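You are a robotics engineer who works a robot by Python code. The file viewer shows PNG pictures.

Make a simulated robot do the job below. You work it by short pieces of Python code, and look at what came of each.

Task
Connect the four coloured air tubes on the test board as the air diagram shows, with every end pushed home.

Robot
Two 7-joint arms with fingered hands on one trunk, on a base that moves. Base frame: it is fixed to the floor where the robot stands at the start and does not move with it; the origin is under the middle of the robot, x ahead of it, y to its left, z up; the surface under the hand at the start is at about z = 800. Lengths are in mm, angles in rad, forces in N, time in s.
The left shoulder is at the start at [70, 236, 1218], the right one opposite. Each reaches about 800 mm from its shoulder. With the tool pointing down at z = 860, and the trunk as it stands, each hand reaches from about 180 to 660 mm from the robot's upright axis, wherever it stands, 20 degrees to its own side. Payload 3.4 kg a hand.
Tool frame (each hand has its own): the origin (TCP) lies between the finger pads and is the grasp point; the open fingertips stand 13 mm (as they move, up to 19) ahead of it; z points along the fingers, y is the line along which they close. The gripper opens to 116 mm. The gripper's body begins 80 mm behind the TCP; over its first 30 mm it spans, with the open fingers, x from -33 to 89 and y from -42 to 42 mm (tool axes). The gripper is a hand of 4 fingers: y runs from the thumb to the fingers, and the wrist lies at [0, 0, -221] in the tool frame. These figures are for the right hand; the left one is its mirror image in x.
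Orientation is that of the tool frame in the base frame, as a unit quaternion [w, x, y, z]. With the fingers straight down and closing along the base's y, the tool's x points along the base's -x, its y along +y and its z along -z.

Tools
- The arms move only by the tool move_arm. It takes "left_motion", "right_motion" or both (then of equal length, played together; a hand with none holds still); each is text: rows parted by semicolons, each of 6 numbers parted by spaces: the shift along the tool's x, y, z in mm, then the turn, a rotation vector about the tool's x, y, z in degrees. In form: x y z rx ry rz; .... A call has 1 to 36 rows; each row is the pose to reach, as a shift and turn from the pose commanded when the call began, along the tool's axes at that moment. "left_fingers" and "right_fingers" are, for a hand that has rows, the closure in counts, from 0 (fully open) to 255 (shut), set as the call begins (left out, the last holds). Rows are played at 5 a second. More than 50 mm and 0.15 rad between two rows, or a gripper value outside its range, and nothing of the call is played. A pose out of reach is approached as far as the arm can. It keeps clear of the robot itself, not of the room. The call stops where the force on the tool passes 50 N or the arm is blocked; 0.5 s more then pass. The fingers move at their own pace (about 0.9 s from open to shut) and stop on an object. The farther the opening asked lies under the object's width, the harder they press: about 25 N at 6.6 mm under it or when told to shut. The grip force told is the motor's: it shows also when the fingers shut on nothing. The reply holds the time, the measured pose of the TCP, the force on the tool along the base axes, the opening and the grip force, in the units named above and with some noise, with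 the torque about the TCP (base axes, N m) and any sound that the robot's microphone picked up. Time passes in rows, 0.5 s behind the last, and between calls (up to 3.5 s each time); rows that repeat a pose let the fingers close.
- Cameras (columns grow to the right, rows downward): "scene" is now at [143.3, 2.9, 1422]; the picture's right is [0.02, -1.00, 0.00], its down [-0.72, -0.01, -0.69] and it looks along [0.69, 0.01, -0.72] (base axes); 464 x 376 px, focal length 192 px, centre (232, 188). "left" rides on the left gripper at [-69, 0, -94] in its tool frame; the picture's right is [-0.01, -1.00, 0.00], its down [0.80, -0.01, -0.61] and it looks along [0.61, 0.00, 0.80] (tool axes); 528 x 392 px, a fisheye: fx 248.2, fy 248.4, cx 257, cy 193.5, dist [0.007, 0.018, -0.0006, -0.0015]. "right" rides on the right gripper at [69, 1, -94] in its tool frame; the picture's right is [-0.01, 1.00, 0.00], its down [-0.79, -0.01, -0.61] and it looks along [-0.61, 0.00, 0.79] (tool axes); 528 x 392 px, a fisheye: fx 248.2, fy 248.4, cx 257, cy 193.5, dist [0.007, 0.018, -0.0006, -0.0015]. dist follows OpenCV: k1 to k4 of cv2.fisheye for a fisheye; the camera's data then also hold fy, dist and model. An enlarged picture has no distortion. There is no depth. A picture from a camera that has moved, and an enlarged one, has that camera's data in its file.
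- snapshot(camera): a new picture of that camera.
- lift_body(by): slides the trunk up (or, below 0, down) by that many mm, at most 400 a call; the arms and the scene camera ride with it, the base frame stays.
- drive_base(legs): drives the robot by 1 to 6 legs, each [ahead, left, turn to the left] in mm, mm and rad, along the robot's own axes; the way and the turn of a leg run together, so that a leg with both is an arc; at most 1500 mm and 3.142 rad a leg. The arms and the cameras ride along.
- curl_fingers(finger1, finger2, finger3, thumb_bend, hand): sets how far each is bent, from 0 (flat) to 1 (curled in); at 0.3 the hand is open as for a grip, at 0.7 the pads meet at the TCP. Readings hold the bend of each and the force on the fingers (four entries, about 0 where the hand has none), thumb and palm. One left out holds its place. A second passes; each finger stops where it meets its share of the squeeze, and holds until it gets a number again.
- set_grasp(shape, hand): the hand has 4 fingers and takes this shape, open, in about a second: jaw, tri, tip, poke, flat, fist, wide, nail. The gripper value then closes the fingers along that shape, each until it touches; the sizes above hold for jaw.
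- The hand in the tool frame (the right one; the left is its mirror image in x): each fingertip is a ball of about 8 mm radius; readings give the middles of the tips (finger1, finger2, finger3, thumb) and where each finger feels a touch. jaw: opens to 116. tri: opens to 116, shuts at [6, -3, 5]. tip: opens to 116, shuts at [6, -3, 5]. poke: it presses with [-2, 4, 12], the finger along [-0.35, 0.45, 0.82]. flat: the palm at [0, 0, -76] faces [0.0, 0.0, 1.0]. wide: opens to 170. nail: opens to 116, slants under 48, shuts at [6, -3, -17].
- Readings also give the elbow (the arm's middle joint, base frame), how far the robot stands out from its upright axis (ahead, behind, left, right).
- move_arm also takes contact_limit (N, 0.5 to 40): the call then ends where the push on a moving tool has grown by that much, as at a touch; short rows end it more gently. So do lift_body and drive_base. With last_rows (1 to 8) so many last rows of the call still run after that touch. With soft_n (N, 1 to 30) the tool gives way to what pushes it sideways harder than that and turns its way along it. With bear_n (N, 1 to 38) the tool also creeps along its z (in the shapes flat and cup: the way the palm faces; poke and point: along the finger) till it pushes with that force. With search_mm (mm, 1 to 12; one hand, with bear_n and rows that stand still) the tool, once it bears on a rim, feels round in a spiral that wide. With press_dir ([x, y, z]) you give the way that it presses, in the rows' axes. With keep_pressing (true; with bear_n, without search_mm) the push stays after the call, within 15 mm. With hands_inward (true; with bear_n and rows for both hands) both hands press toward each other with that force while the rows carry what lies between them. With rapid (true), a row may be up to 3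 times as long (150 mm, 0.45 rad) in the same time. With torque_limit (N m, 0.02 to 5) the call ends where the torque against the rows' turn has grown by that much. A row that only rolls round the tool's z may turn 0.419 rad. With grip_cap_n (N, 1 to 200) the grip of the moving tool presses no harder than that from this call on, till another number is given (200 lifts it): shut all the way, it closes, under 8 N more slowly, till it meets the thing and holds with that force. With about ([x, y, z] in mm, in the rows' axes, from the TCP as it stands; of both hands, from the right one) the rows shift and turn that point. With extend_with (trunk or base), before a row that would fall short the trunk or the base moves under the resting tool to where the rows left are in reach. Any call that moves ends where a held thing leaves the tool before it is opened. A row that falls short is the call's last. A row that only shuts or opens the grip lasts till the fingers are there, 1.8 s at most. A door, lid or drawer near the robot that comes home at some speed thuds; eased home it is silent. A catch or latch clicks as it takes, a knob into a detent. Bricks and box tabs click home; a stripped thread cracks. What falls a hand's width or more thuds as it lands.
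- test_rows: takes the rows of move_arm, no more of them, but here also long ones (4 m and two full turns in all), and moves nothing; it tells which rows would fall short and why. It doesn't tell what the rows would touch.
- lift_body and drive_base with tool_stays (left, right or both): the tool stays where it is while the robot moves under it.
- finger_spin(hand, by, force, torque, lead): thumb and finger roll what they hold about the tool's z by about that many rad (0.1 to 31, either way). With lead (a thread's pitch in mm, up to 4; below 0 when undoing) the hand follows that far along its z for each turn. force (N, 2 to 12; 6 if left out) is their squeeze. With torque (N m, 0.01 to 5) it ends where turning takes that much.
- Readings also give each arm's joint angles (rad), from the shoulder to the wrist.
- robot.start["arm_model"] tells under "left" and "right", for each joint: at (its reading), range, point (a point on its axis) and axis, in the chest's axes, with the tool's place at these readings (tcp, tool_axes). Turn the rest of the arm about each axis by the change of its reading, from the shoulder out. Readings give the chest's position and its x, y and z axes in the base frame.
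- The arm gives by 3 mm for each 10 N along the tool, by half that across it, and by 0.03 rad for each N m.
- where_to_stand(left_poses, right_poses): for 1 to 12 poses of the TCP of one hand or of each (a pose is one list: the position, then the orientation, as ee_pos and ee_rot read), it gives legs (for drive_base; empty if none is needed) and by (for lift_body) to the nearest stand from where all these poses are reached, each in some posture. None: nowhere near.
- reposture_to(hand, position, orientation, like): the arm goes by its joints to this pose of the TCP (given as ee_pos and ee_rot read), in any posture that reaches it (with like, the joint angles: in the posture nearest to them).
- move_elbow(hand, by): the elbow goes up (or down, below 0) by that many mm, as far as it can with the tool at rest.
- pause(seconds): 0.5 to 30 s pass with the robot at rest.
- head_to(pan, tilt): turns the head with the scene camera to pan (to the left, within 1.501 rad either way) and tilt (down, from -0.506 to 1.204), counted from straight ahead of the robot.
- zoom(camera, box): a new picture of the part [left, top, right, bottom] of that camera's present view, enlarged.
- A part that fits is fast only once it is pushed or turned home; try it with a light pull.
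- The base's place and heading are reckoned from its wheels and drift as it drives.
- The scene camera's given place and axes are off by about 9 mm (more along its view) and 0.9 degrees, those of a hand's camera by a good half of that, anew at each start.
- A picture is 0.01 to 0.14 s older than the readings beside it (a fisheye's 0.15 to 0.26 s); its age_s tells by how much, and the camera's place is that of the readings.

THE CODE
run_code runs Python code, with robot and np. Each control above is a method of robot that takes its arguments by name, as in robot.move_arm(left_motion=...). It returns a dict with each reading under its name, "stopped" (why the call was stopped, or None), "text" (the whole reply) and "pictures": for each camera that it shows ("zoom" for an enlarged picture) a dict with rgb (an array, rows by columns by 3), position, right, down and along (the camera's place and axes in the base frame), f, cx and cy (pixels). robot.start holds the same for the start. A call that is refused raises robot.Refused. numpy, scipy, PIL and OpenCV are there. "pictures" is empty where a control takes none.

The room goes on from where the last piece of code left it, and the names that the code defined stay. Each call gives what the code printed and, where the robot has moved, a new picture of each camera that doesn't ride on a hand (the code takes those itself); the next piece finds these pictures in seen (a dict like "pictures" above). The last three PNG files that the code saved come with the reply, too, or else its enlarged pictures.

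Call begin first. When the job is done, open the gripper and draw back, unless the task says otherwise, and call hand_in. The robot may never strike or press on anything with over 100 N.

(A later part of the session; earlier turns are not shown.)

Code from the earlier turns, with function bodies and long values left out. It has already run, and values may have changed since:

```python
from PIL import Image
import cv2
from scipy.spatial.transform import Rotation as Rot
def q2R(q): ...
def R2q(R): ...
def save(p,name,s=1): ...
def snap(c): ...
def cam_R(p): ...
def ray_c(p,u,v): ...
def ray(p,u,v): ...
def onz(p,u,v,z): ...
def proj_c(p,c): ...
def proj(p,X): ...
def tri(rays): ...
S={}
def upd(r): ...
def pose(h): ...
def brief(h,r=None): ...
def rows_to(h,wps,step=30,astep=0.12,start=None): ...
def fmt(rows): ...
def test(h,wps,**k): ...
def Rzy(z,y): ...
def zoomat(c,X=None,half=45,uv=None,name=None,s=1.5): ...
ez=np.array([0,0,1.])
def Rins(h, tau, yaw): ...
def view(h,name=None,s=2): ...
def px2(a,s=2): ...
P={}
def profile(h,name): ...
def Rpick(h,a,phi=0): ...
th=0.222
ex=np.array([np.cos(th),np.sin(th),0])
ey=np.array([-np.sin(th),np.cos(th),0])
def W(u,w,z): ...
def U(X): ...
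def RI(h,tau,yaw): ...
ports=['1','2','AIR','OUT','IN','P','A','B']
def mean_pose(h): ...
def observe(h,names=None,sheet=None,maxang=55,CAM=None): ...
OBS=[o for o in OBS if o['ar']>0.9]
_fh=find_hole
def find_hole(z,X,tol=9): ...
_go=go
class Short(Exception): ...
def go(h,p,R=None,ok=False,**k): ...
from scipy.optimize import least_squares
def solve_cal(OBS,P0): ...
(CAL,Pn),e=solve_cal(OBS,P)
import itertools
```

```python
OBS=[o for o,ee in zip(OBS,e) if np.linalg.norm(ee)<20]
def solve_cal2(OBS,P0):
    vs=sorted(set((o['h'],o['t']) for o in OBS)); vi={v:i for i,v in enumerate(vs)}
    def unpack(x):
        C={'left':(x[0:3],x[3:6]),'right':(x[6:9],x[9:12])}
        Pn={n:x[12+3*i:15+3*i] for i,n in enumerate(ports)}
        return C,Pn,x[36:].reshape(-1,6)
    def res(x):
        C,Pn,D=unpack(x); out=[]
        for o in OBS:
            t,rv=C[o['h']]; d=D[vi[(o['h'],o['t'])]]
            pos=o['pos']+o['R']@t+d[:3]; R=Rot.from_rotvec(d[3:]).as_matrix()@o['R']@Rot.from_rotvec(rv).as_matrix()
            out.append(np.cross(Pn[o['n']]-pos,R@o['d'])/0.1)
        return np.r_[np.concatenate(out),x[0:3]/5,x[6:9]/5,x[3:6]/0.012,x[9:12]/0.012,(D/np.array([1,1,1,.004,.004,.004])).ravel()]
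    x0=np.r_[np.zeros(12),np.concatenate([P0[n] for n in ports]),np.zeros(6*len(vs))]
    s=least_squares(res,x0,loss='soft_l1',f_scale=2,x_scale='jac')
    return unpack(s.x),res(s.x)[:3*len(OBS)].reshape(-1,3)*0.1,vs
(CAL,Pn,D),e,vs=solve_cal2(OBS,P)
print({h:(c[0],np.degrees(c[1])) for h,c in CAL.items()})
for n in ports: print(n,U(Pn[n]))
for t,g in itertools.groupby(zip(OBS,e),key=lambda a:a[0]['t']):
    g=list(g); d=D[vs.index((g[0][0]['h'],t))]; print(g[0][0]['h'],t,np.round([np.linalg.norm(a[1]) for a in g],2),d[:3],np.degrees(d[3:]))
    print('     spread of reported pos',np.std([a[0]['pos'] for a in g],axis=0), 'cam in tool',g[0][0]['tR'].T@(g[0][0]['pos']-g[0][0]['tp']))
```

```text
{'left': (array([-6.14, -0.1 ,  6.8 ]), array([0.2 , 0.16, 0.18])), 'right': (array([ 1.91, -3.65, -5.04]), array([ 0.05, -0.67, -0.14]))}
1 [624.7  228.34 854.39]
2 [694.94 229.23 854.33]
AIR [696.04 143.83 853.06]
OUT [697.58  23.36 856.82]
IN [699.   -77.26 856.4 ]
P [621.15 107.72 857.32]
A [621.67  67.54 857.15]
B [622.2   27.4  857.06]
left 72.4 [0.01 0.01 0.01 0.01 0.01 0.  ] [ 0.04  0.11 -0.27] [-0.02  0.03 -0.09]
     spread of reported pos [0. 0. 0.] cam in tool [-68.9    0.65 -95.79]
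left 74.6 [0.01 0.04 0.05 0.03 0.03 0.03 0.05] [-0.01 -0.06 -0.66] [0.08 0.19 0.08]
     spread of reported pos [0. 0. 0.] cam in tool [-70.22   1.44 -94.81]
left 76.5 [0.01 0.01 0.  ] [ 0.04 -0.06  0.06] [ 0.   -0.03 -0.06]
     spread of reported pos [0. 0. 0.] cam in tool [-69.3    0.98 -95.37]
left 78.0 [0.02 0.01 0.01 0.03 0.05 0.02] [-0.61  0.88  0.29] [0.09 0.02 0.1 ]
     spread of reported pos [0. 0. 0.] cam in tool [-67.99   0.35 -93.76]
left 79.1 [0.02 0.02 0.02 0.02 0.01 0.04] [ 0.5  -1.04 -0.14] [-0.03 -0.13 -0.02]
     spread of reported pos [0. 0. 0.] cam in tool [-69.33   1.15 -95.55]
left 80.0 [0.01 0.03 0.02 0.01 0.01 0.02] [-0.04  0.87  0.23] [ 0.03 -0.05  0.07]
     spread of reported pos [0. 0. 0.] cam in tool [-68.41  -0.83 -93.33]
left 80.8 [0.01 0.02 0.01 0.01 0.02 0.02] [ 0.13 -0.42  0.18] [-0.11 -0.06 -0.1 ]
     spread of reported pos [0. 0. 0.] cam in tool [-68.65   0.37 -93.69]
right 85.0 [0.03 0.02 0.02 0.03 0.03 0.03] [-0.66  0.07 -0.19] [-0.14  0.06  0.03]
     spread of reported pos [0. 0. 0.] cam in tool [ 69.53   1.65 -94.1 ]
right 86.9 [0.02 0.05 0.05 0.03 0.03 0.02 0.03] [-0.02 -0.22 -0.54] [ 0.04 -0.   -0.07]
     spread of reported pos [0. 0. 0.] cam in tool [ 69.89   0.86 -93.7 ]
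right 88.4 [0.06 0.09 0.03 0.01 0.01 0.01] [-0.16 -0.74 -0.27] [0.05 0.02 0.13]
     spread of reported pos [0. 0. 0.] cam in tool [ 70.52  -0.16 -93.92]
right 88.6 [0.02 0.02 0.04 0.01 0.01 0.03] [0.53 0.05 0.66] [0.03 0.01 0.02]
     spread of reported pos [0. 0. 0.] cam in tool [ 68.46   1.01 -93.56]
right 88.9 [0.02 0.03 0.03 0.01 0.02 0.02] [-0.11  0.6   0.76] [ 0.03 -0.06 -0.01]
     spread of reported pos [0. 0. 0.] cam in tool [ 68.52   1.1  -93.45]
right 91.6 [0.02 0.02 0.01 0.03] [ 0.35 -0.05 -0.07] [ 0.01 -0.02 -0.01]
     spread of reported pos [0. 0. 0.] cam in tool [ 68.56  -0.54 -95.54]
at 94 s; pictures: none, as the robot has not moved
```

```python
cen=np.mean([Pn[n] for n in ports],0)
for n in ports: P[n]=cen+(Pn[n]-cen)*0.9955+[0,0,0.7]
AM=robot.start['arm_model']
def FK(h,q,chest=None):
    m=AM[h]; R=np.eye(3); t=np.zeros(3); pts=[];axs=[]
    for i in range(7):
        a=np.array(m['axis'][i]);a=a/np.linalg.norm(a);p=np.array(m['point'][i])
        pts.append(R@p+t);axs.append(R@a)
        Ri=Rot.from_rotvec(a*(q[i]-m['at'][i])).as_matrix()
        t=t+R@(p-Ri@p);R=R@Ri
    C=np.array(S['chest axes']).T; c=np.array(S['chest position']) if chest is None else chest
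    T=np.array(m['tool_axes']).T
    return C@(R@np.array(m['tcp'])+t)+c, C@R@T, [C@x+c for x in pts],[C@x for x in axs]
for h in('left','right'):
    p,R,pts,ax=FK(h,S[h+'_joint angles']); print(p-pose(h)[0],pts[3],S[h+'_elbow'])
def IK(h,p,R,q0,chest=None,w=0.5):
    rg=np.array(AM[h]['range']); mid=rg.mean(1); half=(rg[:,1]-rg[:,0])/2
    def f(q):
        pp,RR,_,_=FK(h,q,chest)
        return np.r_[(pp-p),200*Rot.from_matrix(RR@R.T).as_rotvec(),w*((q-mid)/half)**3,0.05*(q-q0)]
    s=least_squares(f,np.clip(q0,rg[:,0]+1e-3,rg[:,1]-1e-3),bounds=(rg[:,0],rg[:,1]))
    return s.x,np.linalg.norm(s.fun[:6])
def sols(h,p,R,dz=0,n=12):
    rg=np.array(AM[h]['range']); out=[]; ch=np.array(S['chest position'])+[0,0,dz]
    rs=np.random.RandomState(0)
    for i in range(n):
        q0=rs.uniform(rg[:,0],rg[:,1])*0.7; q0[:4]=[1,1,-1,1.7]
        q,e=IK(h,p,R,q0,ch,w=3)
        if e<1.5 and all(np.abs(q-o).max()>0.4 for o in out): out.append(q)
    for q in out: print('   ',q,'elbow',U(FK(h,q,ch)[2][3]))
for h,n,yaw in [('left','2',-40),('left','1',-40),('left','A',-15),('left','AIR',-10),('right','OUT',40),('right','IN',35),('right','B',35),('right','P',15)]:
    print(h,n,yaw); sols(h,P[n]+[0,0,40],RI(h,3,yaw))
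```

```text
[-3.49 -1.87  0.94] [ 102.28  495.28 1189.87] [105.3, 493.2, 1189.2]
[-4.53 -1.07  0.97] [ 341.84 -367.46 1057.88] [343.5, -364.3, 1058.0]
left 2 -40
    [ 1.34  0.82 -1.92  1.11 -2.23 -0.62 -0.94] elbow [ 266.31  417.61 1060.15]
    [ 1.2   0.84 -1.67  1.11  0.66  0.56  2.31] elbow [ 256.06  421.12 1040.34]
    [ 0.53  0.32 -0.01  1.11 -1.44  0.85 -2.98] elbow [224.51 321.15 907.94]
    [ 0.53  0.29  0.04  1.11  1.65 -0.87  0.17] elbow [225.78 314.83 906.41]
left 1 -40
    [ 1.23  1.08 -1.78  1.5  -2.18 -0.51 -1.17] elbow [ 209.88  464.31 1060.5 ]
    [ 1.03  1.09 -1.52  1.51  0.76  0.45  2.09] elbow [ 198.93  465.15 1041.06]
    [ 0.23  0.38  0.04  1.51 -1.46  0.8  -2.83] elbow [153.52 339.18 877.45]
    [ 0.23  0.35  0.07  1.51  1.65 -0.83  0.32] elbow [154.7  332.12 874.93]
left A -15
    [ 1.35  0.6  -1.97  1.75 -0.54 -1.04 -2.62] elbow [ 299.94  369.95 1054.74]
    [ 0.14  0.06 -0.39  1.75 -0.31 -0.37  1.97] elbow [132.84 241.42 850.22]
    [ 0.57  0.55 -1.02  1.75  2.46  0.68 -0.12] elbow [212.83 358.77 918.59]
    [ 0.05 -0.29 -0.13  1.75 -2.86  0.37 -2.12] elbow [109.15 153.98 858.03]
left AIR -10
    [ 1.31  0.64 -1.88  1.48 -0.59 -0.83 -2.53] elbow [ 293.62  377.61 1048.9 ]
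    [ 0.33  0.08 -0.25  1.48 -0.1  -0.28  1.82] elbow [183.5  250.99 868.23]
    [ 0.73  0.59 -1.05  1.48  2.45  0.56  0.06] elbow [239.26 366.93 946.75]
    [ 0.3  -0.16 -0.    1.48 -2.75  0.31 -2.11] elbow [175.67 191.17 868.19]
right OUT 40
    [ 1.03  0.36 -1.37  1.14 -1.56 -0.18 -2.03] elbow [ 300.78 -306.88  984.98]
    [ 0.89  0.32 -1.12  1.14  1.17  0.05  1.31] elbow [ 286.25 -297.43  958.4 ]
    [ 0.72  0.2  -0.77  1.14  1.61 -0.15  0.56] elbow [ 264.18 -270.24  925.27]
right IN 35
    [ 0.95  0.6  -1.27  1.3  -1.65 -0.17 -1.95] elbow [ 271.71 -367.15  983.21]
    [ 0.83  0.56 -1.08  1.3   1.17  0.07  1.38] elbow [ 261.27 -359.24  962.09]
    [ 0.57  0.34 -0.56  1.3   1.53 -0.24  0.59] elbow [ 232.84 -311.74  908.6 ]
right B 35
    [ 1.33  0.49 -1.92  1.58 -0.76 -0.68 -2.47] elbow [ 314.96 -340.12 1046.74]
    [ 0.37  0.17 -0.61  1.58  0.31 -0.27  1.61] elbow [ 189.66 -266.97  871.38]
    [ 0.98  0.53 -1.47  1.58  2.38  0.49  0.31] elbow [ 280.41 -348.38  979.67]
    [ 0.28  0.02 -0.44  1.58 -2.54  0.34 -2.02] elbow [ 170.16 -229.9   861.1 ]
right P 15
    [ 1.33  0.02 -1.97  1.33 -0.3  -1.16 -2.69] elbow [ 333.63 -213.97 1041.95]
    [ 0.45 -0.15 -0.82  1.33 -1.   -0.63  2.76] elbow [ 202.59 -173.66  884.56]
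    [ 0.61 -0.03 -1.05  1.33  2.26  0.78 -0.21] elbow [ 238.18 -202.86  902.15]
at 94 s; pictures: none, as the robot has not moved
```

```python
go('right',W(400,-330,1050),RI('right',45,45))
p,R=pose('right'); print(S['right_joint angles']); sols('right',p,R)
pL=W(420,330,1050); RL=RI('left',45,-45)
print(S['left_joint angles']); sols('left',pL,RL)
print(test('left',[(pL,RL)],step=60,astep=0.15))
```

```text
right t 95.7 stop None p [ 462.7 -234.4 1047.9] z [ 0.38  0.6  -0.7 ] y [ 0.85 -0.53  0.01] F [0.5, 0.0, -0.6] w 116.2 gf 0.1
[0.997, 2.087, -0.857, 2.222, -0.749, 0.908, -2.297]
    [ 1.53  1.94 -1.25  2.22 -1.01  1.09 -2.11] elbow [  -1.95 -503.44 1131.4 ]
    [ 1.66  1.93 -1.35  2.22  2.1  -1.13  1.06] elbow [   1.56 -504.6  1119.87]
    [-0.37  1.11  0.93  2.22  1.81 -1.49  1.21] elbow [  50.77 -493.27 1018.91]
[2.182, 1.016, -2.564, 2.1, 2.848, 0.431, 0.525]
    [-0.32  1.2   0.83  2.14 -1.32  1.43 -1.95] elbow [  60.43  496.71 1039.48]
    [ 1.58  1.84 -1.29  2.14  2.09 -1.12  1.06] elbow [  21.78  505.   1128.47]
    [ 1.43  1.85 -1.16  2.14 -1.01  1.08 -2.1 ] elbow [  18.66  503.91 1139.41]
    [-0.29  1.19  0.81  2.14  1.81 -1.45  1.2 ] elbow [  62.67  495.7  1036.1 ]
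left hand would fall short: row 1, 2, 3, 4, 5 (row 1: joint 3, 5 at its end (1 is at the shoulder); short by 45.0 mm and 0.105 rad; another posture of the arm reaches the last pose; with extend_with the robot looks for a place from which the rows are in reach)
left fingertips at the last pose, as now bent (base frame): [[385.0, 462.0, 1058.0], [363.0, 476.0, 1032.0], [292.0, 365.0, 1031.0], [315.0, 350.0, 1058.0]]
at 96 s; pictures: scene
```

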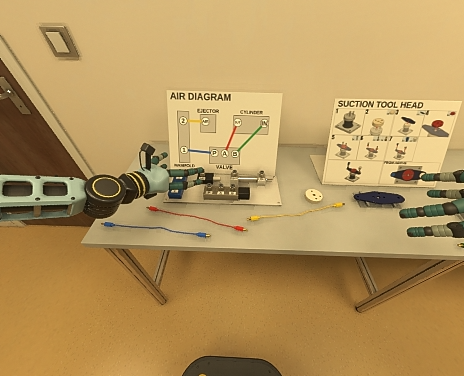

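```python
r=upd(robot.lift_body(by=120)); brief('left')
def simpath(h,q1,n=8):
    q0=np.array(S[h+'_joint angles'])
    for t in np.linspace(0,1,n+1):
        p,R,pts,_=FK(h,q0+(np.array(q1)-q0)*t); print('  ',U(p),'wrist',U(pts[5]),'elb',U(pts[3]))
pL=W(440,300,1130); RL=RI('left',45,-45)
qL,e_=IK('left',pL,RL,np.array([1.3,1.6,-1.2,2.1,1.9,-1.1,1.0])); print(qL,e_); simpath('left',qL)
pR=W(440,-300,1150); RR=RI('right',45,45)
qR,e_=IK('right',pR,RR,np.array([1.3,1.6,-1.2,2.1,1.9,-1.1,1.0])); print(qR,e_); simpath('right',qR)
```

```text
left t 97.7 stop None p [ 526.5  299.9 1076.5] z [ 0.91 -0.24 -0.35] y [0.26 0.97 0.01] F [0.4, 0.1, 0.9] w 115.8 gf 0.1
[ 1.38  1.77 -1.23  2.18  2.01 -0.95  1.12] 0.0006914993235328332
   [ 577.45  175.32 1078.04] wrist [ 392.68  270.68 1154.13] elb [ 208.31  459.77 1306.46]
   [ 560.56  142.59 1098.66] wrist [ 392.85  271.28 1164.5 ] elb [ 197.45  471.65 1285.42]
   [ 542.58  128.05 1120.13] wrist [ 392.09  280.05 1177.31] elb [ 182.45  482.29 1267.31]
   [ 524.81  129.25 1137.3 ] wrist [ 389.53  295.86 1191.68] elb [ 163.82  491.49 1252.8 ]
   [ 507.92  143.49 1147.19] wrist [ 384.27  317.06 1207.22] elb [ 142.21  499.05 1242.45]
   [ 491.96  168.71 1149.14] wrist [ 375.61  341.56 1224.03] elb [ 118.38  504.7  1236.73]
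   [ 476.32  203.71 1144.56] wrist [ 363.3   366.97 1242.51] elb [  93.19  508.21 1235.98]
   [ 459.63  247.81 1136.66] wrist [ 347.6   390.83 1263.21] elb [  67.63  509.32 1240.34]
   [ 440.  300. 1130.] wrist [ 329.36  410.73 1286.59] elb [  42.7   507.82 1249.79]
[ 1.42  1.76 -1.19  2.17  2.02 -1.01  1.17] 0.0006719264181616498
   [ 396.14 -331.72 1167.14] wrist [ 283.96 -442.12 1322.86] elb [ -17.73 -485.29 1316.67]
   [ 431.79 -297.41 1232.89] wrist [ 287.75 -442.01 1318.73] elb [ -12.88 -490.49 1305.04]
   [ 464.28 -302.86 1294.26] wrist [ 292.3  -440.74 1315.03] elb [  -6.89 -495.16 1294.1 ]
   [ 493.23 -336.21 1328.74] wrist [ 297.52 -438.35 1311.87] elb [   0.15 -499.27 1283.96]
   [ 516.12 -375.99 1325.26] wrist [ 303.28 -434.86 1309.34] elb [   8.16 -502.84 1274.72]
   [ 527.87 -399.93 1287.39] wrist [ 309.47 -430.3  1307.5 ] elb [  17.03 -505.86 1266.47]
   [ 521.92 -393.74 1231.25] wrist [ 315.98 -424.72 1306.42] elb [  26.66 -508.33 1259.28]
   [ 492.95 -356.36 1178.84] wrist [ 322.66 -418.17 1306.12] elb [  36.93 -510.24 1253.24]
   [ 440. -300. 1150.] wrist [ 329.39 -410.71 1306.62] elb [  47.71 -511.61 1248.4 ]
at 98 s; pictures: scene
```

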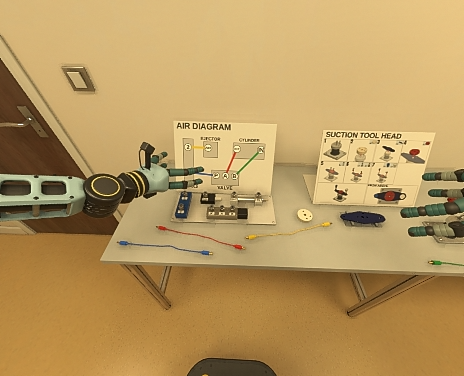

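```python
for h,p,R,q in [('left',pL,RL,qL),('right',pR,RR,qR)]:
    try:
        r=upd(robot.reposture_to(hand=h,position=list(map(float,p)),orientation=list(map(float,R2q(R))),like=list(map(float,q))))
        brief(h); print(S[h+'_joint angles'])
    except robot.Refused as ex_: print('refused',ex_)
```

```text
left t 100.1 stop None p [ 363.9  389.3 1130.9] z [ 0.6  -0.38 -0.71] y [ 0.53  0.85 -0.  ] F [1.0, 0.1, -0.2] w 115.8 gf 0.0
[1.391, 1.775, -1.25, 2.194, 1.998, -0.935, 1.122]
right t 103.5 stop None p [ 495.3 -196.4 1150.7] z [ 0.37  0.6  -0.71] y [ 0.85 -0.53 -0.  ] F [-0.3, -0.1, -0.4] w 116.3 gf 0.1
[1.36, 1.78, -1.141, 2.18, 2.04, -0.997, 1.141]
at 104 s; pictures: scene
```

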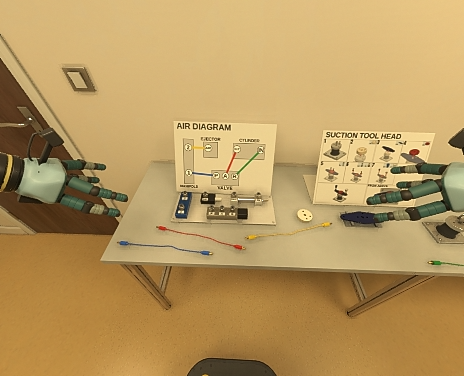

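```python
r=upd(robot.lift_body(by=-140))
def settle(n=4):
    acc={h:[] for h in('left','right')}; F={h:[] for h in acc}; T={h:[] for h in acc}
    for i in range(n):
        r=upd(robot.pause(seconds=0.5))
        for h in acc: acc[h].append(pose(h)); F[h].append(r[h+'_mean force']); T[h].append(r[h+'_fingertips'])
    for h in acc:
        S[h+'_ee_pos']=np.mean([a[0] for a in acc[h]],0)
        S[h+'_ee_rot']=R2q(Rot.from_matrix(np.array([a[1] for a in acc[h]])).mean().as_matrix())
        S[h+'_Fm']=np.mean(F[h],0); S[h+'_tips']=np.mean(T[h],0)
    return acc
# nominal camera-in-tool from all readings
CT={}
for h in('left','right'):
    os_=[o for o in OBS if o['h']==h]
    Rn=Rot.from_matrix(np.array([o['tR'].T@o['R'] for o in os_])).mean().as_matrix()
    tn=np.array([-69,0.4,-94.4]) if h=='left' else np.array([69.2,0.7,-94.1])
    CT[h]=(tn+Rn@CAL[h][0],Rn@Rot.from_rotvec(CAL[h][1]).as_matrix()); print(h,CT[h])
def calp(z,h):
    p,R=pose(h); z=dict(z)
    R0=cam_R(z); Rnom=R@CT[h][1]@Rot.from_rotvec(CAL[h][1]).as_matrix().T
    dR=Rnom.T@R0
    Rc=R@CT[h][1]
    if Rot.from_matrix(dR).magnitude()>0.03: Rc=Rc@dR   # zoom turned its axes
    z['position']=p+R@CT[h][0]; z['right'],z['down'],z['along']=Rc.T; z['tp'],z['tR']=p,R
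    return z
def csnap(h): return calp(snap(h),h)
def czoom(h,X,half=50):
    p=csnap(h); return calp(zoomat(h,uv=proj(p,X),half=half),h)
aR=np.array([0.5,-0.87,0])
Rp=Rpick('right',aR)
print(test('right',[(np.array([640,-185,900]),Rp),(np.array([640,-185,812]),Rp)]))
```

```text
left (array([-64.9 ,   6.5 , -88.93]), array([[-0.01,  0.8 ,  0.6 ],
       [-1.  , -0.  , -0.01],
       [-0.  , -0.6 ,  0.8 ]]))
right (array([ 75.14,   2.66, -95.89]), array([[-0.01, -0.8 , -0.61],
       [ 1.  , -0.01, -0.02],
       [ 0.01, -0.61,  0.8 ]]))
every row is in reach
right fingertips at the last pose, as now bent (base frame): [[688.0, -137.0, 805.0], [707.0, -170.0, 805.0], [592.0, -235.0, 806.0], [573.0, -202.0, 805.0]]
at 106 s; pictures: scene
```

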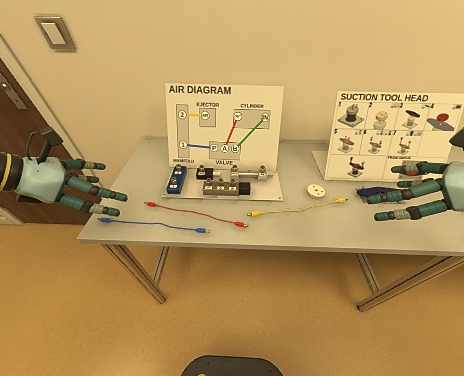

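```python
go('right',[640,-185,870],Rp,fingers=150,hold=2)
settle(3)
p=csnap('right'); save(p,'a.png',1.5)
z=czoom('right',np.array([650,-200,807]),half=60); save(z,'b.png',1.5)
print(S['right_joint angles'],S['right_tips'])
```

```text
right t 108.9 stop None p [ 639.  -187.3  869.8] z [-0.   -0.01 -1.  ] y [ 0.87  0.49 -0.01] F [-0.1, -0.3, 0.0] w 47.5 gf 0.1
[1.431, 0.766, -1.351, 1.141, 1.426, -1.641, 0.072] [[ 18.7  31.1   5.3]
 [-19.   32.5   4.6]
 [-19.  -32.2   4.3]
 [ 18.6 -30.9   3.9]]
at 110 s; pictures: scene, a.png, b.png
```

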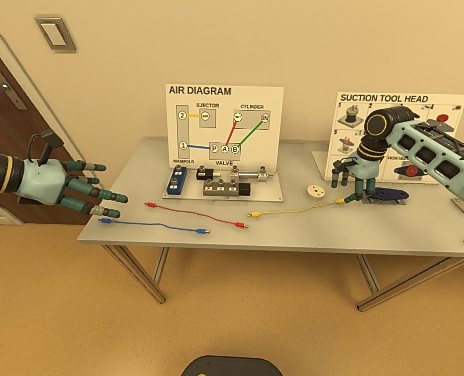

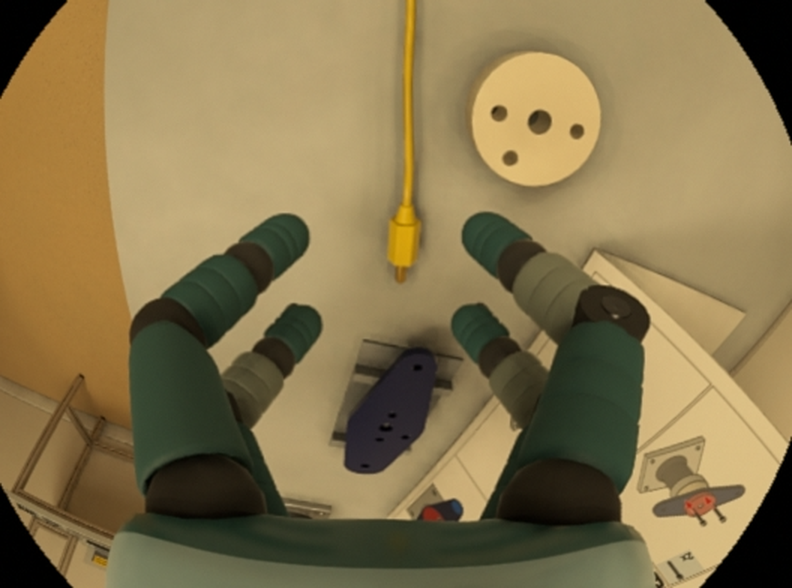

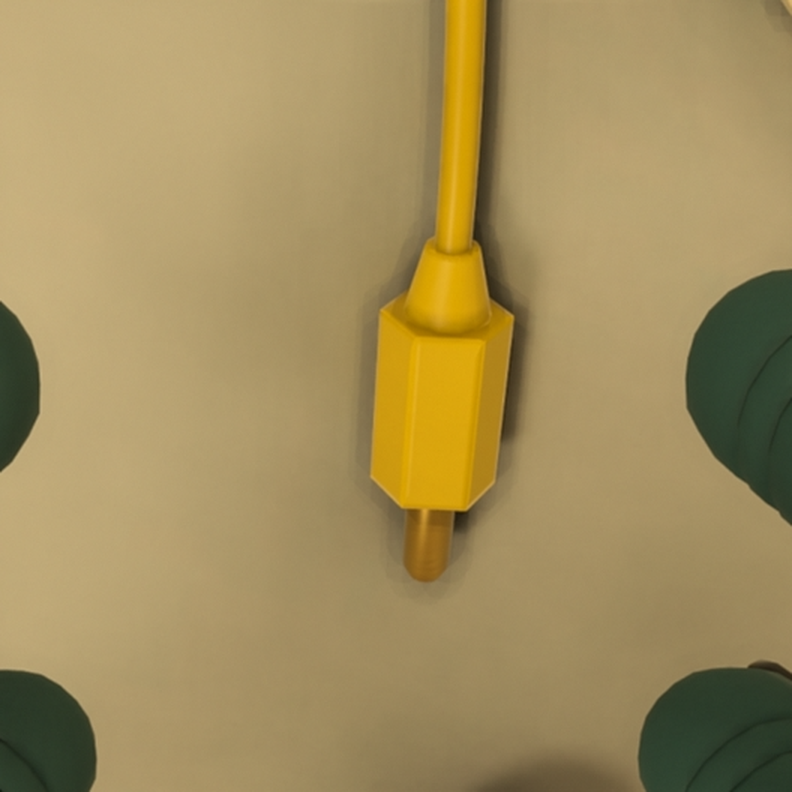

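```python
zy=z
pts_img=[(380,309),(416,337),(483,340),(514,315),(371,477),(404,508),(466,511),(495,483)]
def model_pts(x):
    X,Y,yaw,Rh,L=x; a=np.array([np.cos(yaw),np.sin(yaw),0]); b=np.cross(ez,a)
    o=np.array([X,Y,800+Rh*np.cos(np.pi/6)])  # front face centre
    out=[]
    for s in(-L,0):
        for ang in(180,120,60,0):
            out.append(o+a*s+Rh*(b*np.cos(np.radians(ang))+ez*np.sin(np.radians(ang))))
    return out,o,a
def f(x): return np.concatenate([proj(zy,X)-px2(uv,1.5) for X,uv in zip(model_pts(x)[0],pts_img)])
s=least_squares(f,[650,-200,-1.05,7.5,24]); print(s.x,np.abs(s.fun).max())
_,o,a=model_pts(s.x)
for d in(-33,-32,13,14,15,16): print(d,(proj(zy,o+a*d)+.5)*1.5-.5)
print('front face',o,'yaw',np.degrees(s.x[2]))
```

```text
[ 659.02 -206.7    -1.11    7.46   22.37] 0.7411260101568473
-33 [454.94 222.25]
-32 [454.22 230.96]
13 [426.12 566.82]
14 [425.58 573.22]
15 [425.05 579.59]
16 [424.52 585.91]
front face [ 659.02 -206.7   806.46] yaw -63.75365125575875
at 110 s; pictures: none, as the robot has not moved
```

```python
SG={'right':1,'left':-1}
def tcp_for(h,G,R): return G-R@np.array([-19*SG[h],0,4.5])
GD=13.5
Rp=Rpick('right',a); G=o-a*GD
T=tcp_for('right',G,Rp)
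go('right',T+[0,0,22],Rp,fingers=183,hold=2)
settle(3); print(pose('right')[0]-T)
go('right',T+[0,0,-6],Rp,step=2,contact_limit=3)
print(S['text'])
settle(3); print(pose('right')[0],S['right_Fm'],S['right_tips'])
z=czoom('right',G,half=70); save(z,'b.png',1.5)
```

```text
right t 111.7 stop None p [ 647.6 -175.3  831.1] z [ 0. -0. -1.] y [0.9  0.44 0.  ] F [0.2, 0.1, -0.8] w 30.4 gf 0.0
[ 2.85  2.39 20.14]
right t 116.3 stop stopped in row 13 (right hand): the force on the tool changed by as much as was asked; the commanded pose now lies on the row's line, as far along as the tool got p [ 643.9 -176.4  814.5] z [ 0.  0. -1.] y [0.9  0.44 0.  ] F [-0.3, -0.1, 1.7] w 32.5 gf 0.1
STOPPED stopped in row 13 (right hand): the force on the tool changed by as much as was asked; the commanded pose now lies on the row's line, as far along as the tool got
time_s: 116.3
left_ee_pos: [363.6, 390.6, 990.4]
left_ee_rot: [0.368, 0.256, 0.888, -0.106]
left_contact_force: [-0.5, -0.6, 0.0]
left_moment: [0.0, 0.0, -0.03]
left_gripper_width: 115.8
left_finger_force: 0.1
left_shape: jaw
left_bend: [0.3, 0.3, 0.3, 0.28]
left_finger forces: [0.1, 0.0, 0.1, 0.0, 0.0, 0.0]
left_fingertips: [[-19.4, 66.4, 5.2], [19.4, 66.1, 4.6], [19.0, -66.9, 5.7], [-19.4, -66.0, 4.2]]
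left_joint angles: [1.307, 1.785, -1.169, 2.197, 2.016, -0.925, 1.115]
left_elbow: [-74.0, 503.9, 1119.2]
right_ee_pos: [643.9, -176.4, 814.5]
right_ee_rot: [-0.001, 0.527, 0.85, 0.002]
right_contact_force: [-0.3, -0.1, 1.7]
right_moment: [-0.01, 0.01, 0.01]
right_gripper_width: 32.5
right_finger_force: 0.1
right_shape: jaw
right_bend: [0.59, 0.59, 0.59, 0.59]
right_finger forces: [0.1, 0.4, 0.3, 0.0, 0.8, 0.0]
right_fingertips: [[18.5, 23.6, 4.3], [-19.4, 23.7, 4.6], [-19.1, -23.9, 4.5], [19.3, -23.8, 4.9]]
right_touch: [-, [-21.7, 26.1, 14.6], [-20.0, -25.9, 13.5], [18.0, -26.4, 13.8]]
right_joint angles: [1.332, 0.717, -1.354, 1.082, 1.388, -1.532, 0.113]
right_elbow: [372.5, -320.4, 1051.4]
right joints allow a turn about the tool's z of: [2.967, -2.967]
trunk travel left (down, up): [-606.0, 334.0]
robot x, y, heading: [0.1, 0.9, 0.222]
stands out: [652.0, 263.0, 574.0, 460.0]
chest position: [2.2, 1.4, 1098.6]
chest axes: [[0.9747, 0.2236, -0.0023], [-0.2236, 0.9747, -0.0005], [0.0021, 0.001, 1.0]]
head pan, tilt: [0.051, 0.801]
stopped in row 13 (right hand): the force on the tool changed by as much as was asked; the commanded pose now lies on the row's line, as far along as the tool got
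[ 643.67 -176.3   814.63] [ 0.05 -0.17  1.71] [[ 18.5   23.6    4.3 ]
 [-19.    24.63   4.73]
 [-18.63 -23.63   4.7 ]
 [ 19.13 -24.37   4.83]]
at 118 s; pictures: scene, b.png
```

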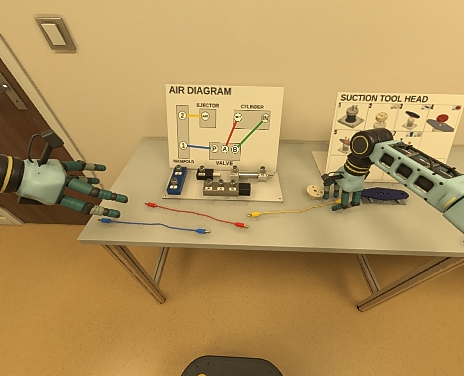

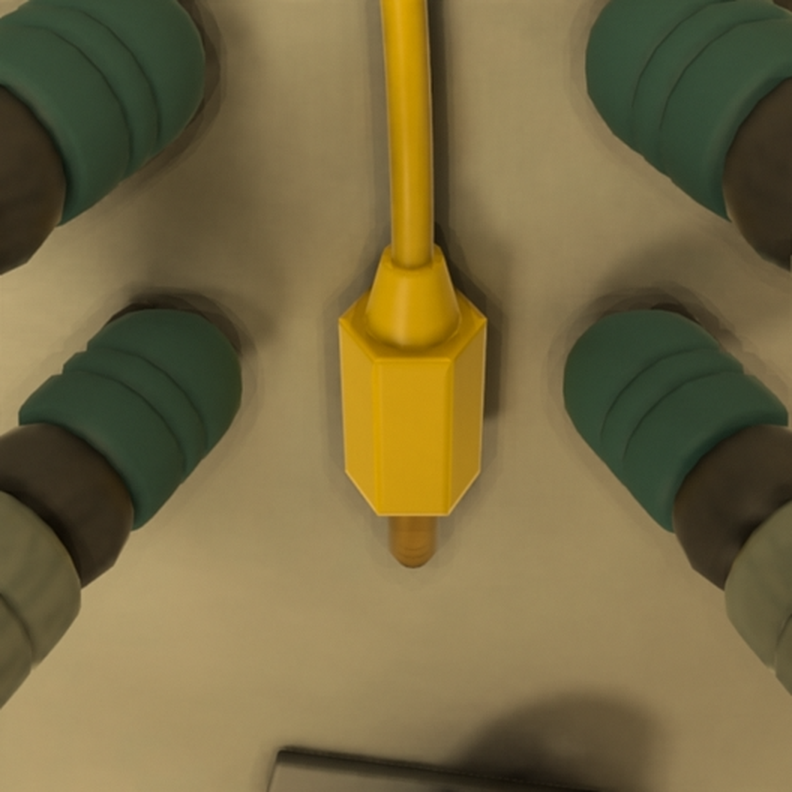

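```python
def rel(h,rows,fingers=None,**k):
    a={h+'_motion':fmt(rows)}
    if fingers is not None: a[h+'_fingers']=int(fingers)
    r=upd(robot.move_arm(**a,**k)); brief(h)
    for l in r['text'].split('\n'):
        if not l.startswith(('left_','right_','time_s','trunk','robot x','stands','chest','head pan','left joints','right joints')): print('  >>',l)
    return r
def fing(h): print('  tips',S[h+'_fingertips'],'\n  ff',S[h+'_finger forces'],'touch',S.get(h+'_touch'),'bend',S[h+'_bend'],'M',S[h+'_moment'])
rel('right',[[0,1.0,0,0,0,0]]*2)
rel('right',[[0,0,0,0,0,0]]*6,fingers=238); fing('right')
z=czoom('right',G,half=70); save(z,'a.png',1.5)
```

```text
right t 118.5 stop None p [ 644.4 -176.7  813.8] z [-0.  0. -1.] y [ 0.9   0.44 -0.  ] F [-0.3, 0.3, 1.5] w 33.0 gf 0.1
right t 121.3 stop stopped in row 6 (right hand): the held thing left the tool; the commanded pose is now the measured one p [ 644.6 -176.8  814.1] z [ 0.  0. -1.] y [0.9  0.44 0.  ] F [0.2, 0.1, 1.1] w 7.7 gf 0.1
  >> stopped in row 6 (right hand): the held thing left the tool; the commanded pose is now the measured one
  tips [[19.3, 12.0, 5.1], [-19.2, 13.0, 4.6], [-18.7, -12.0, 4.6], [19.3, -11.5, 4.8]] 
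  ff [0.0, 0.3, 0.1, 0.0, 0.0, 0.0] touch [None, [-21.1, 14.3, 14.5], None, None] bend [0.68, 0.67, 0.67, 0.67] M [-0.02, -0.03, 0.04]
at 121 s; pictures: scene, a.png
```

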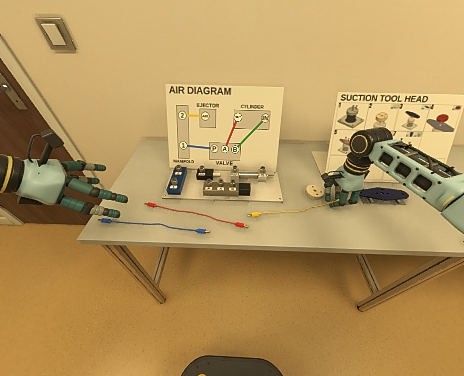

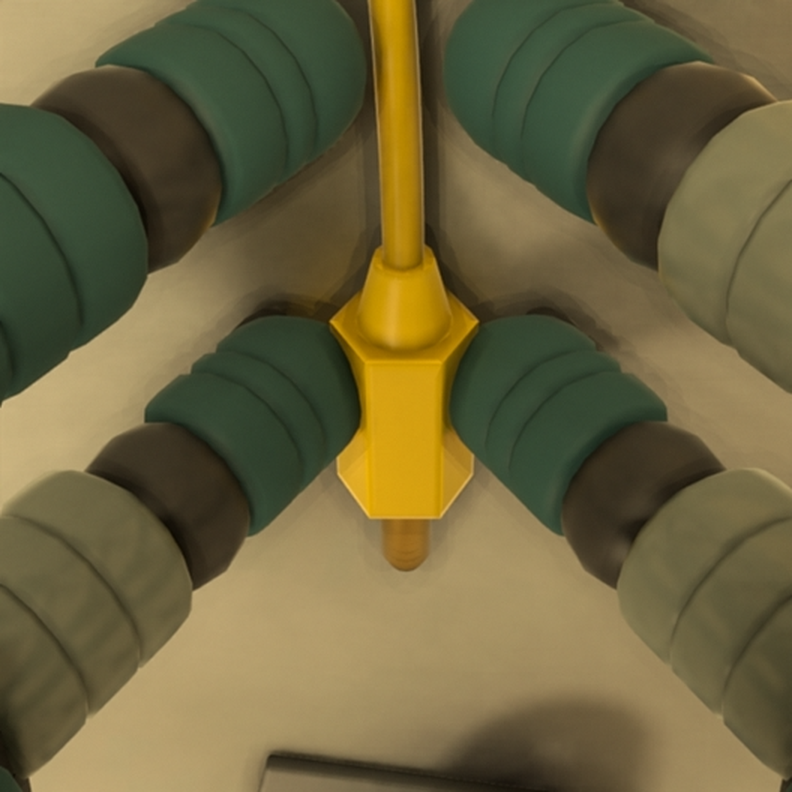

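```python
zy=z
pts_img=[(330,321),(365,361),(443,361),(480,320),(337,474),(370,518),(440,518),(473,473)]
def model_pts(x):
    X,Y,yaw,Z,L=x; Rh=7.5; a=np.array([np.cos(yaw),np.sin(yaw),0]); b=np.cross(ez,a)
    o=np.array([X,Y,Z]); out=[]
    for s in(-L,0):
        for ang in(180,120,60,0):
            out.append(o+a*s+Rh*(b*np.cos(np.radians(ang))+ez*np.sin(np.radians(ang))))
    return out,o,a
s=least_squares(f,[650,-200,-1.05,807,22]); print(s.x,np.abs(s.fun).max())
_,o,a=model_pts(s.x)
print('front face in tool',z['tR'].T@(o-z['tp']))
im=cv2.resize(np.ascontiguousarray(z['rgb']).astype(np.uint8),None,fx=1.5,fy=1.5)
for t in S['right_fingertips']:
    X=z['tp']+z['tR']@np.array(t); uv=proj(z,X)*1.5; c=cam_R(z).T@(X-z['position'])
    cv2.circle(im,(int(uv[0]),int(uv[1])),int(8*z['f']/c[2]*1.5),(255,0,0),1)
Image.fromarray(im).save('a.png')
settle(2); fing('right'); brief('right')
z2=zoomat('scene',o,half=25,name='b.png')
```

```text
[ 659.32 -205.23   -1.12  807.06   22.12] 1.2286603199524961
front face in tool [-32.01   0.54   7.04]
  tips [[19.3, 12.0, 5.1], [-19.2, 13.0, 4.6], [-18.7, -12.0, 4.6], [19.3, -11.5, 4.8]] 
  ff [0.1, 0.4, 0.3, 0.0, 0.0, 0.1] touch [None, [-19.7, 7.9, 8.6], None, None] bend [0.68, 0.67, 0.67, 0.67] M [0.02, 0.01, -0.01]
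right t 122.3 stop None p [ 644.6  -176.65  814.3 ] z [-0.  0. -1.] y [0.9  0.44 0.  ] F [0.0, 0.8, -0.2] w 7.7 gf 0.1
at 122 s; pictures: scene, a.png, b.png
```

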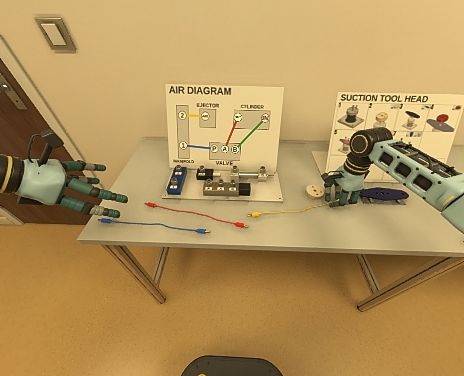

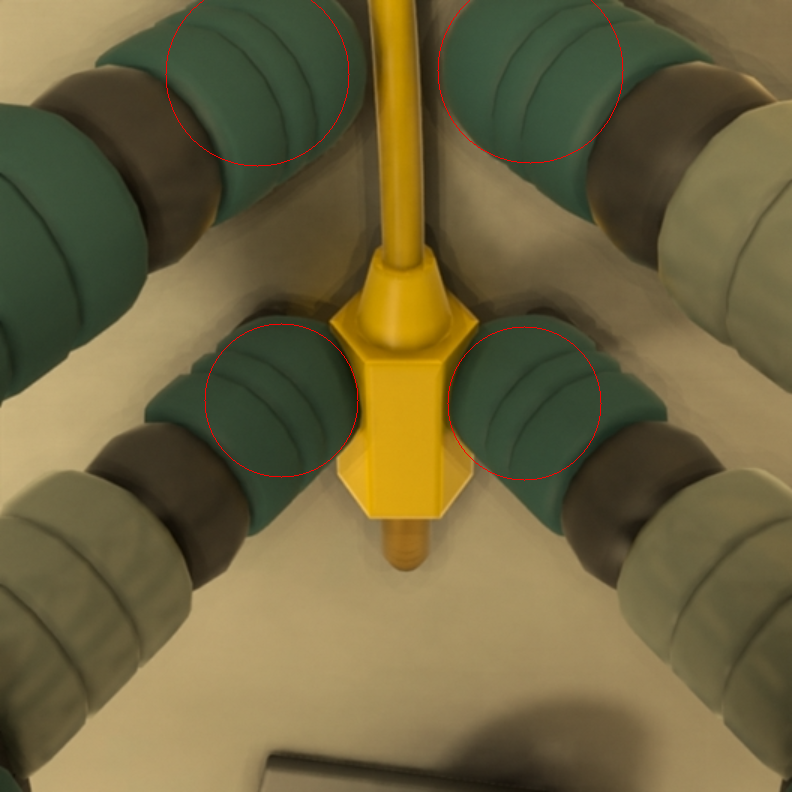

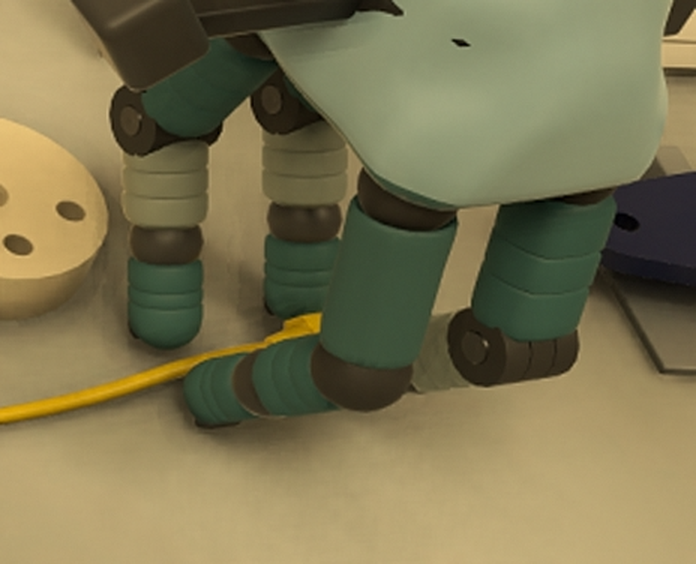

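```python
rel('right',[[0,0,0,0,0,0]]*6,fingers=255); fing('right')
settle(2); fing('right'); brief('right')
z=czoom('right',G,half=70); save(z,'a.png',1.5)
```

```text
right t 123.8 stop None p [ 644.3 -176.4  816.2] z [ 0.  0. -1.] y [0.9  0.44 0.  ] F [0.4, 0.7, 2.7] w 0.1 gf 4.7
  tips [[19.1, 7.6, 5.8], [-18.4, 9.4, 4.0], [-18.4, -6.9, 3.6], [18.8, -7.4, 5.7]] 
  ff [0.0, 4.3, 4.3, 0.0, 0.0, 0.0] touch [None, [-19.5, 6.5, 4.9], [-18.9, -4.4, 4.8], None] bend [0.7, 0.7, 0.71, 0.7] M [0.0, 0.0, 0.01]
  tips [[19.1, 7.6, 5.8], [-18.4, 9.4, 4.0], [-18.6, -6.0, 4.0], [18.8, -7.4, 5.7]] 
  ff [0.0, 4.2, 4.2, 0.0, 0.1, 0.0] touch [None, [-19.6, 6.4, 5.5], [-19.3, -3.7, 5.5], None] bend [0.7, 0.7, 0.71, 0.7] M [-0.09, -0.04, 0.0]
right t 125.0 stop None p [ 644.4  -176.5   816.25] z [ 0.  0. -1.] y [0.9  0.44 0.  ] F [-0.6, -0.3, 3.0] w 0.1 gf 5.1
at 125 s; pictures: scene, a.png
```

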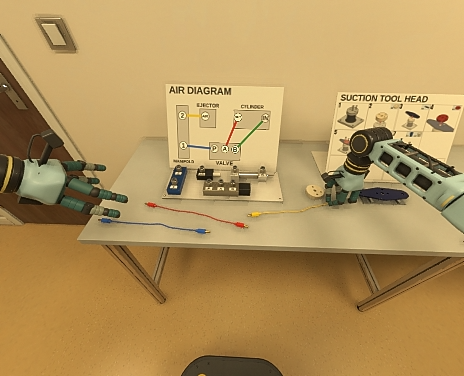

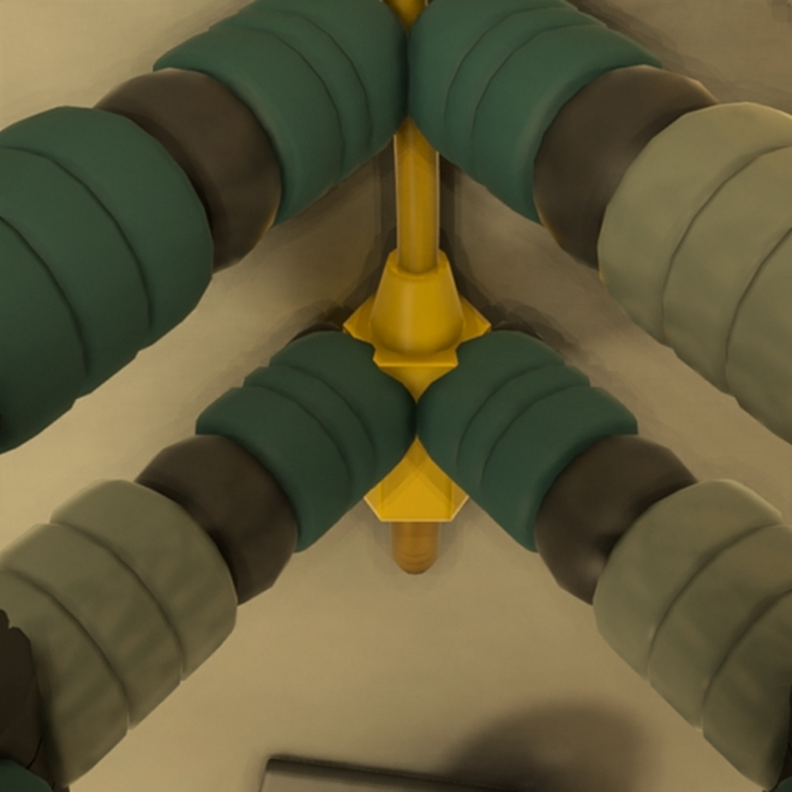

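```python
rel('right',[[0,0,-d,0,0,0] for d in (3,7,12,18,25,25,25)]); fing('right')
settle(2); fing('right'); brief('right')
p,R=pose('right')
z=czoom('right',p+R@[-19,0,5],half=70); save(z,'a.png',1.5)
z2=zoomat('scene',p,half=35,name='b.png')
```

```text
right t 130.8 stop None p [ 643.6 -177.4  839.3] z [-0.  0. -1.] y [0.9  0.44 0.  ] F [-0.1, 0.3, 0.1] w 0.1 gf 17.4
  tips [[18.9, 6.9, 6.9], [-18.8, 6.7, 2.6], [-19.0, -4.5, 3.9], [19.0, -6.0, 6.2]] 
  ff [0.1, 12.9, 12.8, 0.0, 0.0, 0.0] touch [None, [-18.1, 6.0, 8.9], [-18.9, -3.4, 8.9], None] bend [0.7, 0.71, 0.71, 0.7] M [0.01, 0.01, 0.0]
  tips [[19.2, 5.3, 4.4], [-18.8, 6.7, 2.6], [-19.6, -5.4, 2.4], [18.9, -4.7, 5.1]] 
  ff [0.0, 19.9, 20.1, 0.0, 0.0, 0.1] touch [None, [-18.4, 6.5, 9.5], [-18.8, -4.8, 10.4], None] bend [0.71, 0.71, 0.72, 0.7] M [0.01, 0.0, -0.02]
right t 131.8 stop None p [ 643.6 -177.4  839.2] z [-0.  0. -1.] y [0.9  0.44 0.  ] F [0.7, -0.3, 0.8] w 0.1 gf 24.8
at 132 s; pictures: scene, a.png, b.png
```

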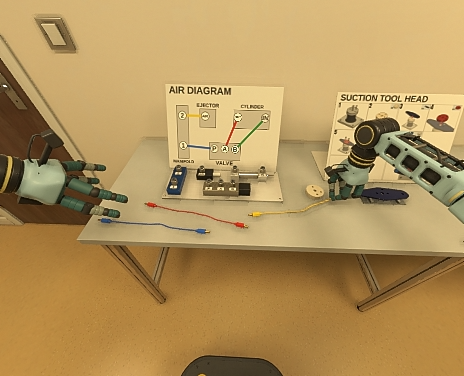

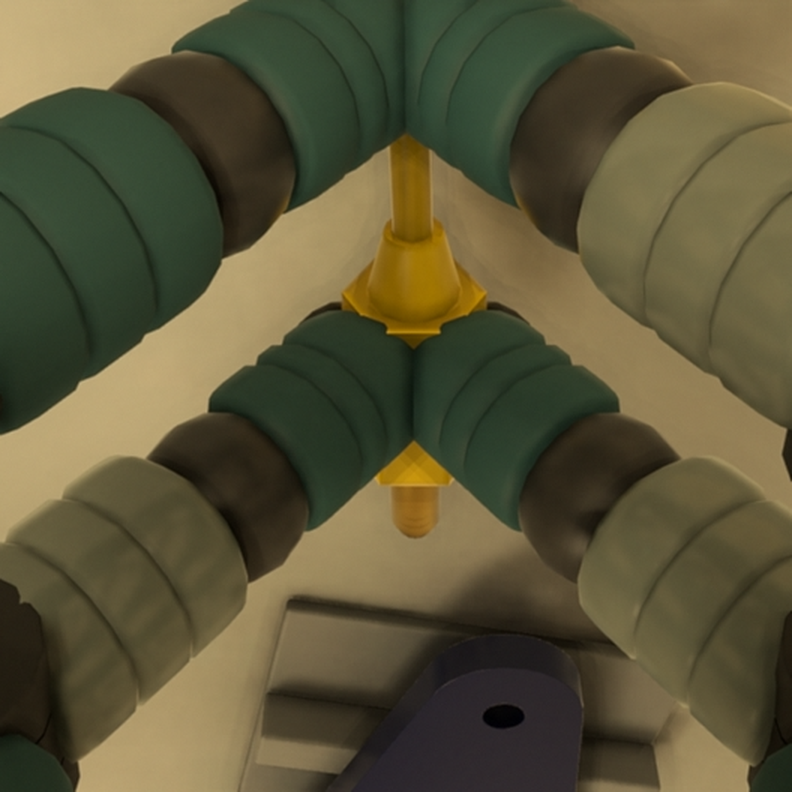

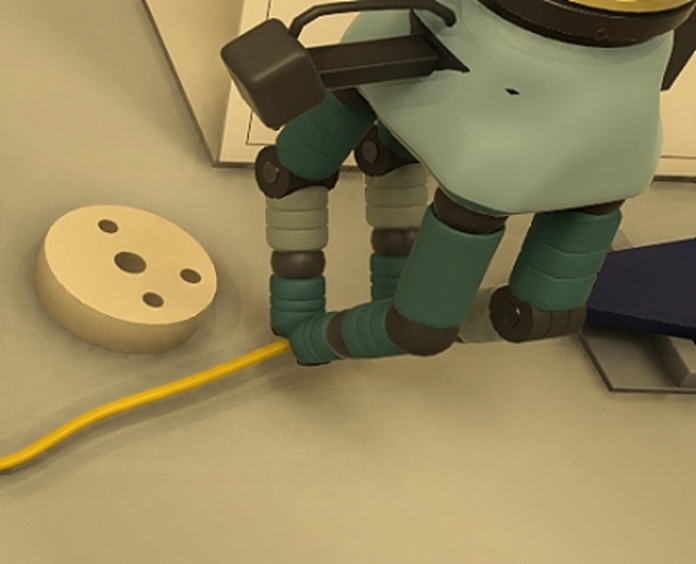

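```python
aL=np.array([-0.45,0.89,0]); RpL=Rpick('left',aL)
wps=[(np.array([480,130,960]),RpL),(np.array([531,50,865]),RpL)]
print(test('left',wps,step=60,astep=0.2))
go('left',None,wps=wps,fingers=150,hold=2)
settle(3); print(S['left_joint angles']); fing('right')
p=csnap('left'); save(p,'a.png',1.5)
z=czoom('left',np.array([520,72,807]),half=60); save(z,'b.png',1.5)
```

```text
every row is in reach
left fingertips at the last pose, as now bent (base frame): [[598.0, 62.0, 859.0], [581.0, 95.0, 860.0], [463.0, 36.0, 859.0], [480.0, 2.0, 859.0]]
left t 135.8 stop None p [532.4  48.4 863. ] z [-0.  0. -1.] y [0.89 0.45 0.  ] F [-0.4, 0.6, 0.4] w 48.0 gf 0.1
[1.477, -0.148, -1.447, 0.846, 1.405, -1.611, 1.227]
  tips [[19.2, 5.3, 4.4], [-18.8, 6.7, 2.6], [-19.6, -5.4, 2.4], [18.9, -4.7, 5.1]] 
  ff [0.0, 21.4, 21.6, 0.1, 0.0, 0.1] touch [None, [-18.9, 5.7, 9.0], [-19.0, -6.0, 8.4], None] bend [0.71, 0.71, 0.72, 0.7] M [0.02, -0.02, 0.0]
at 137 s; pictures: scene, a.png, b.png
```

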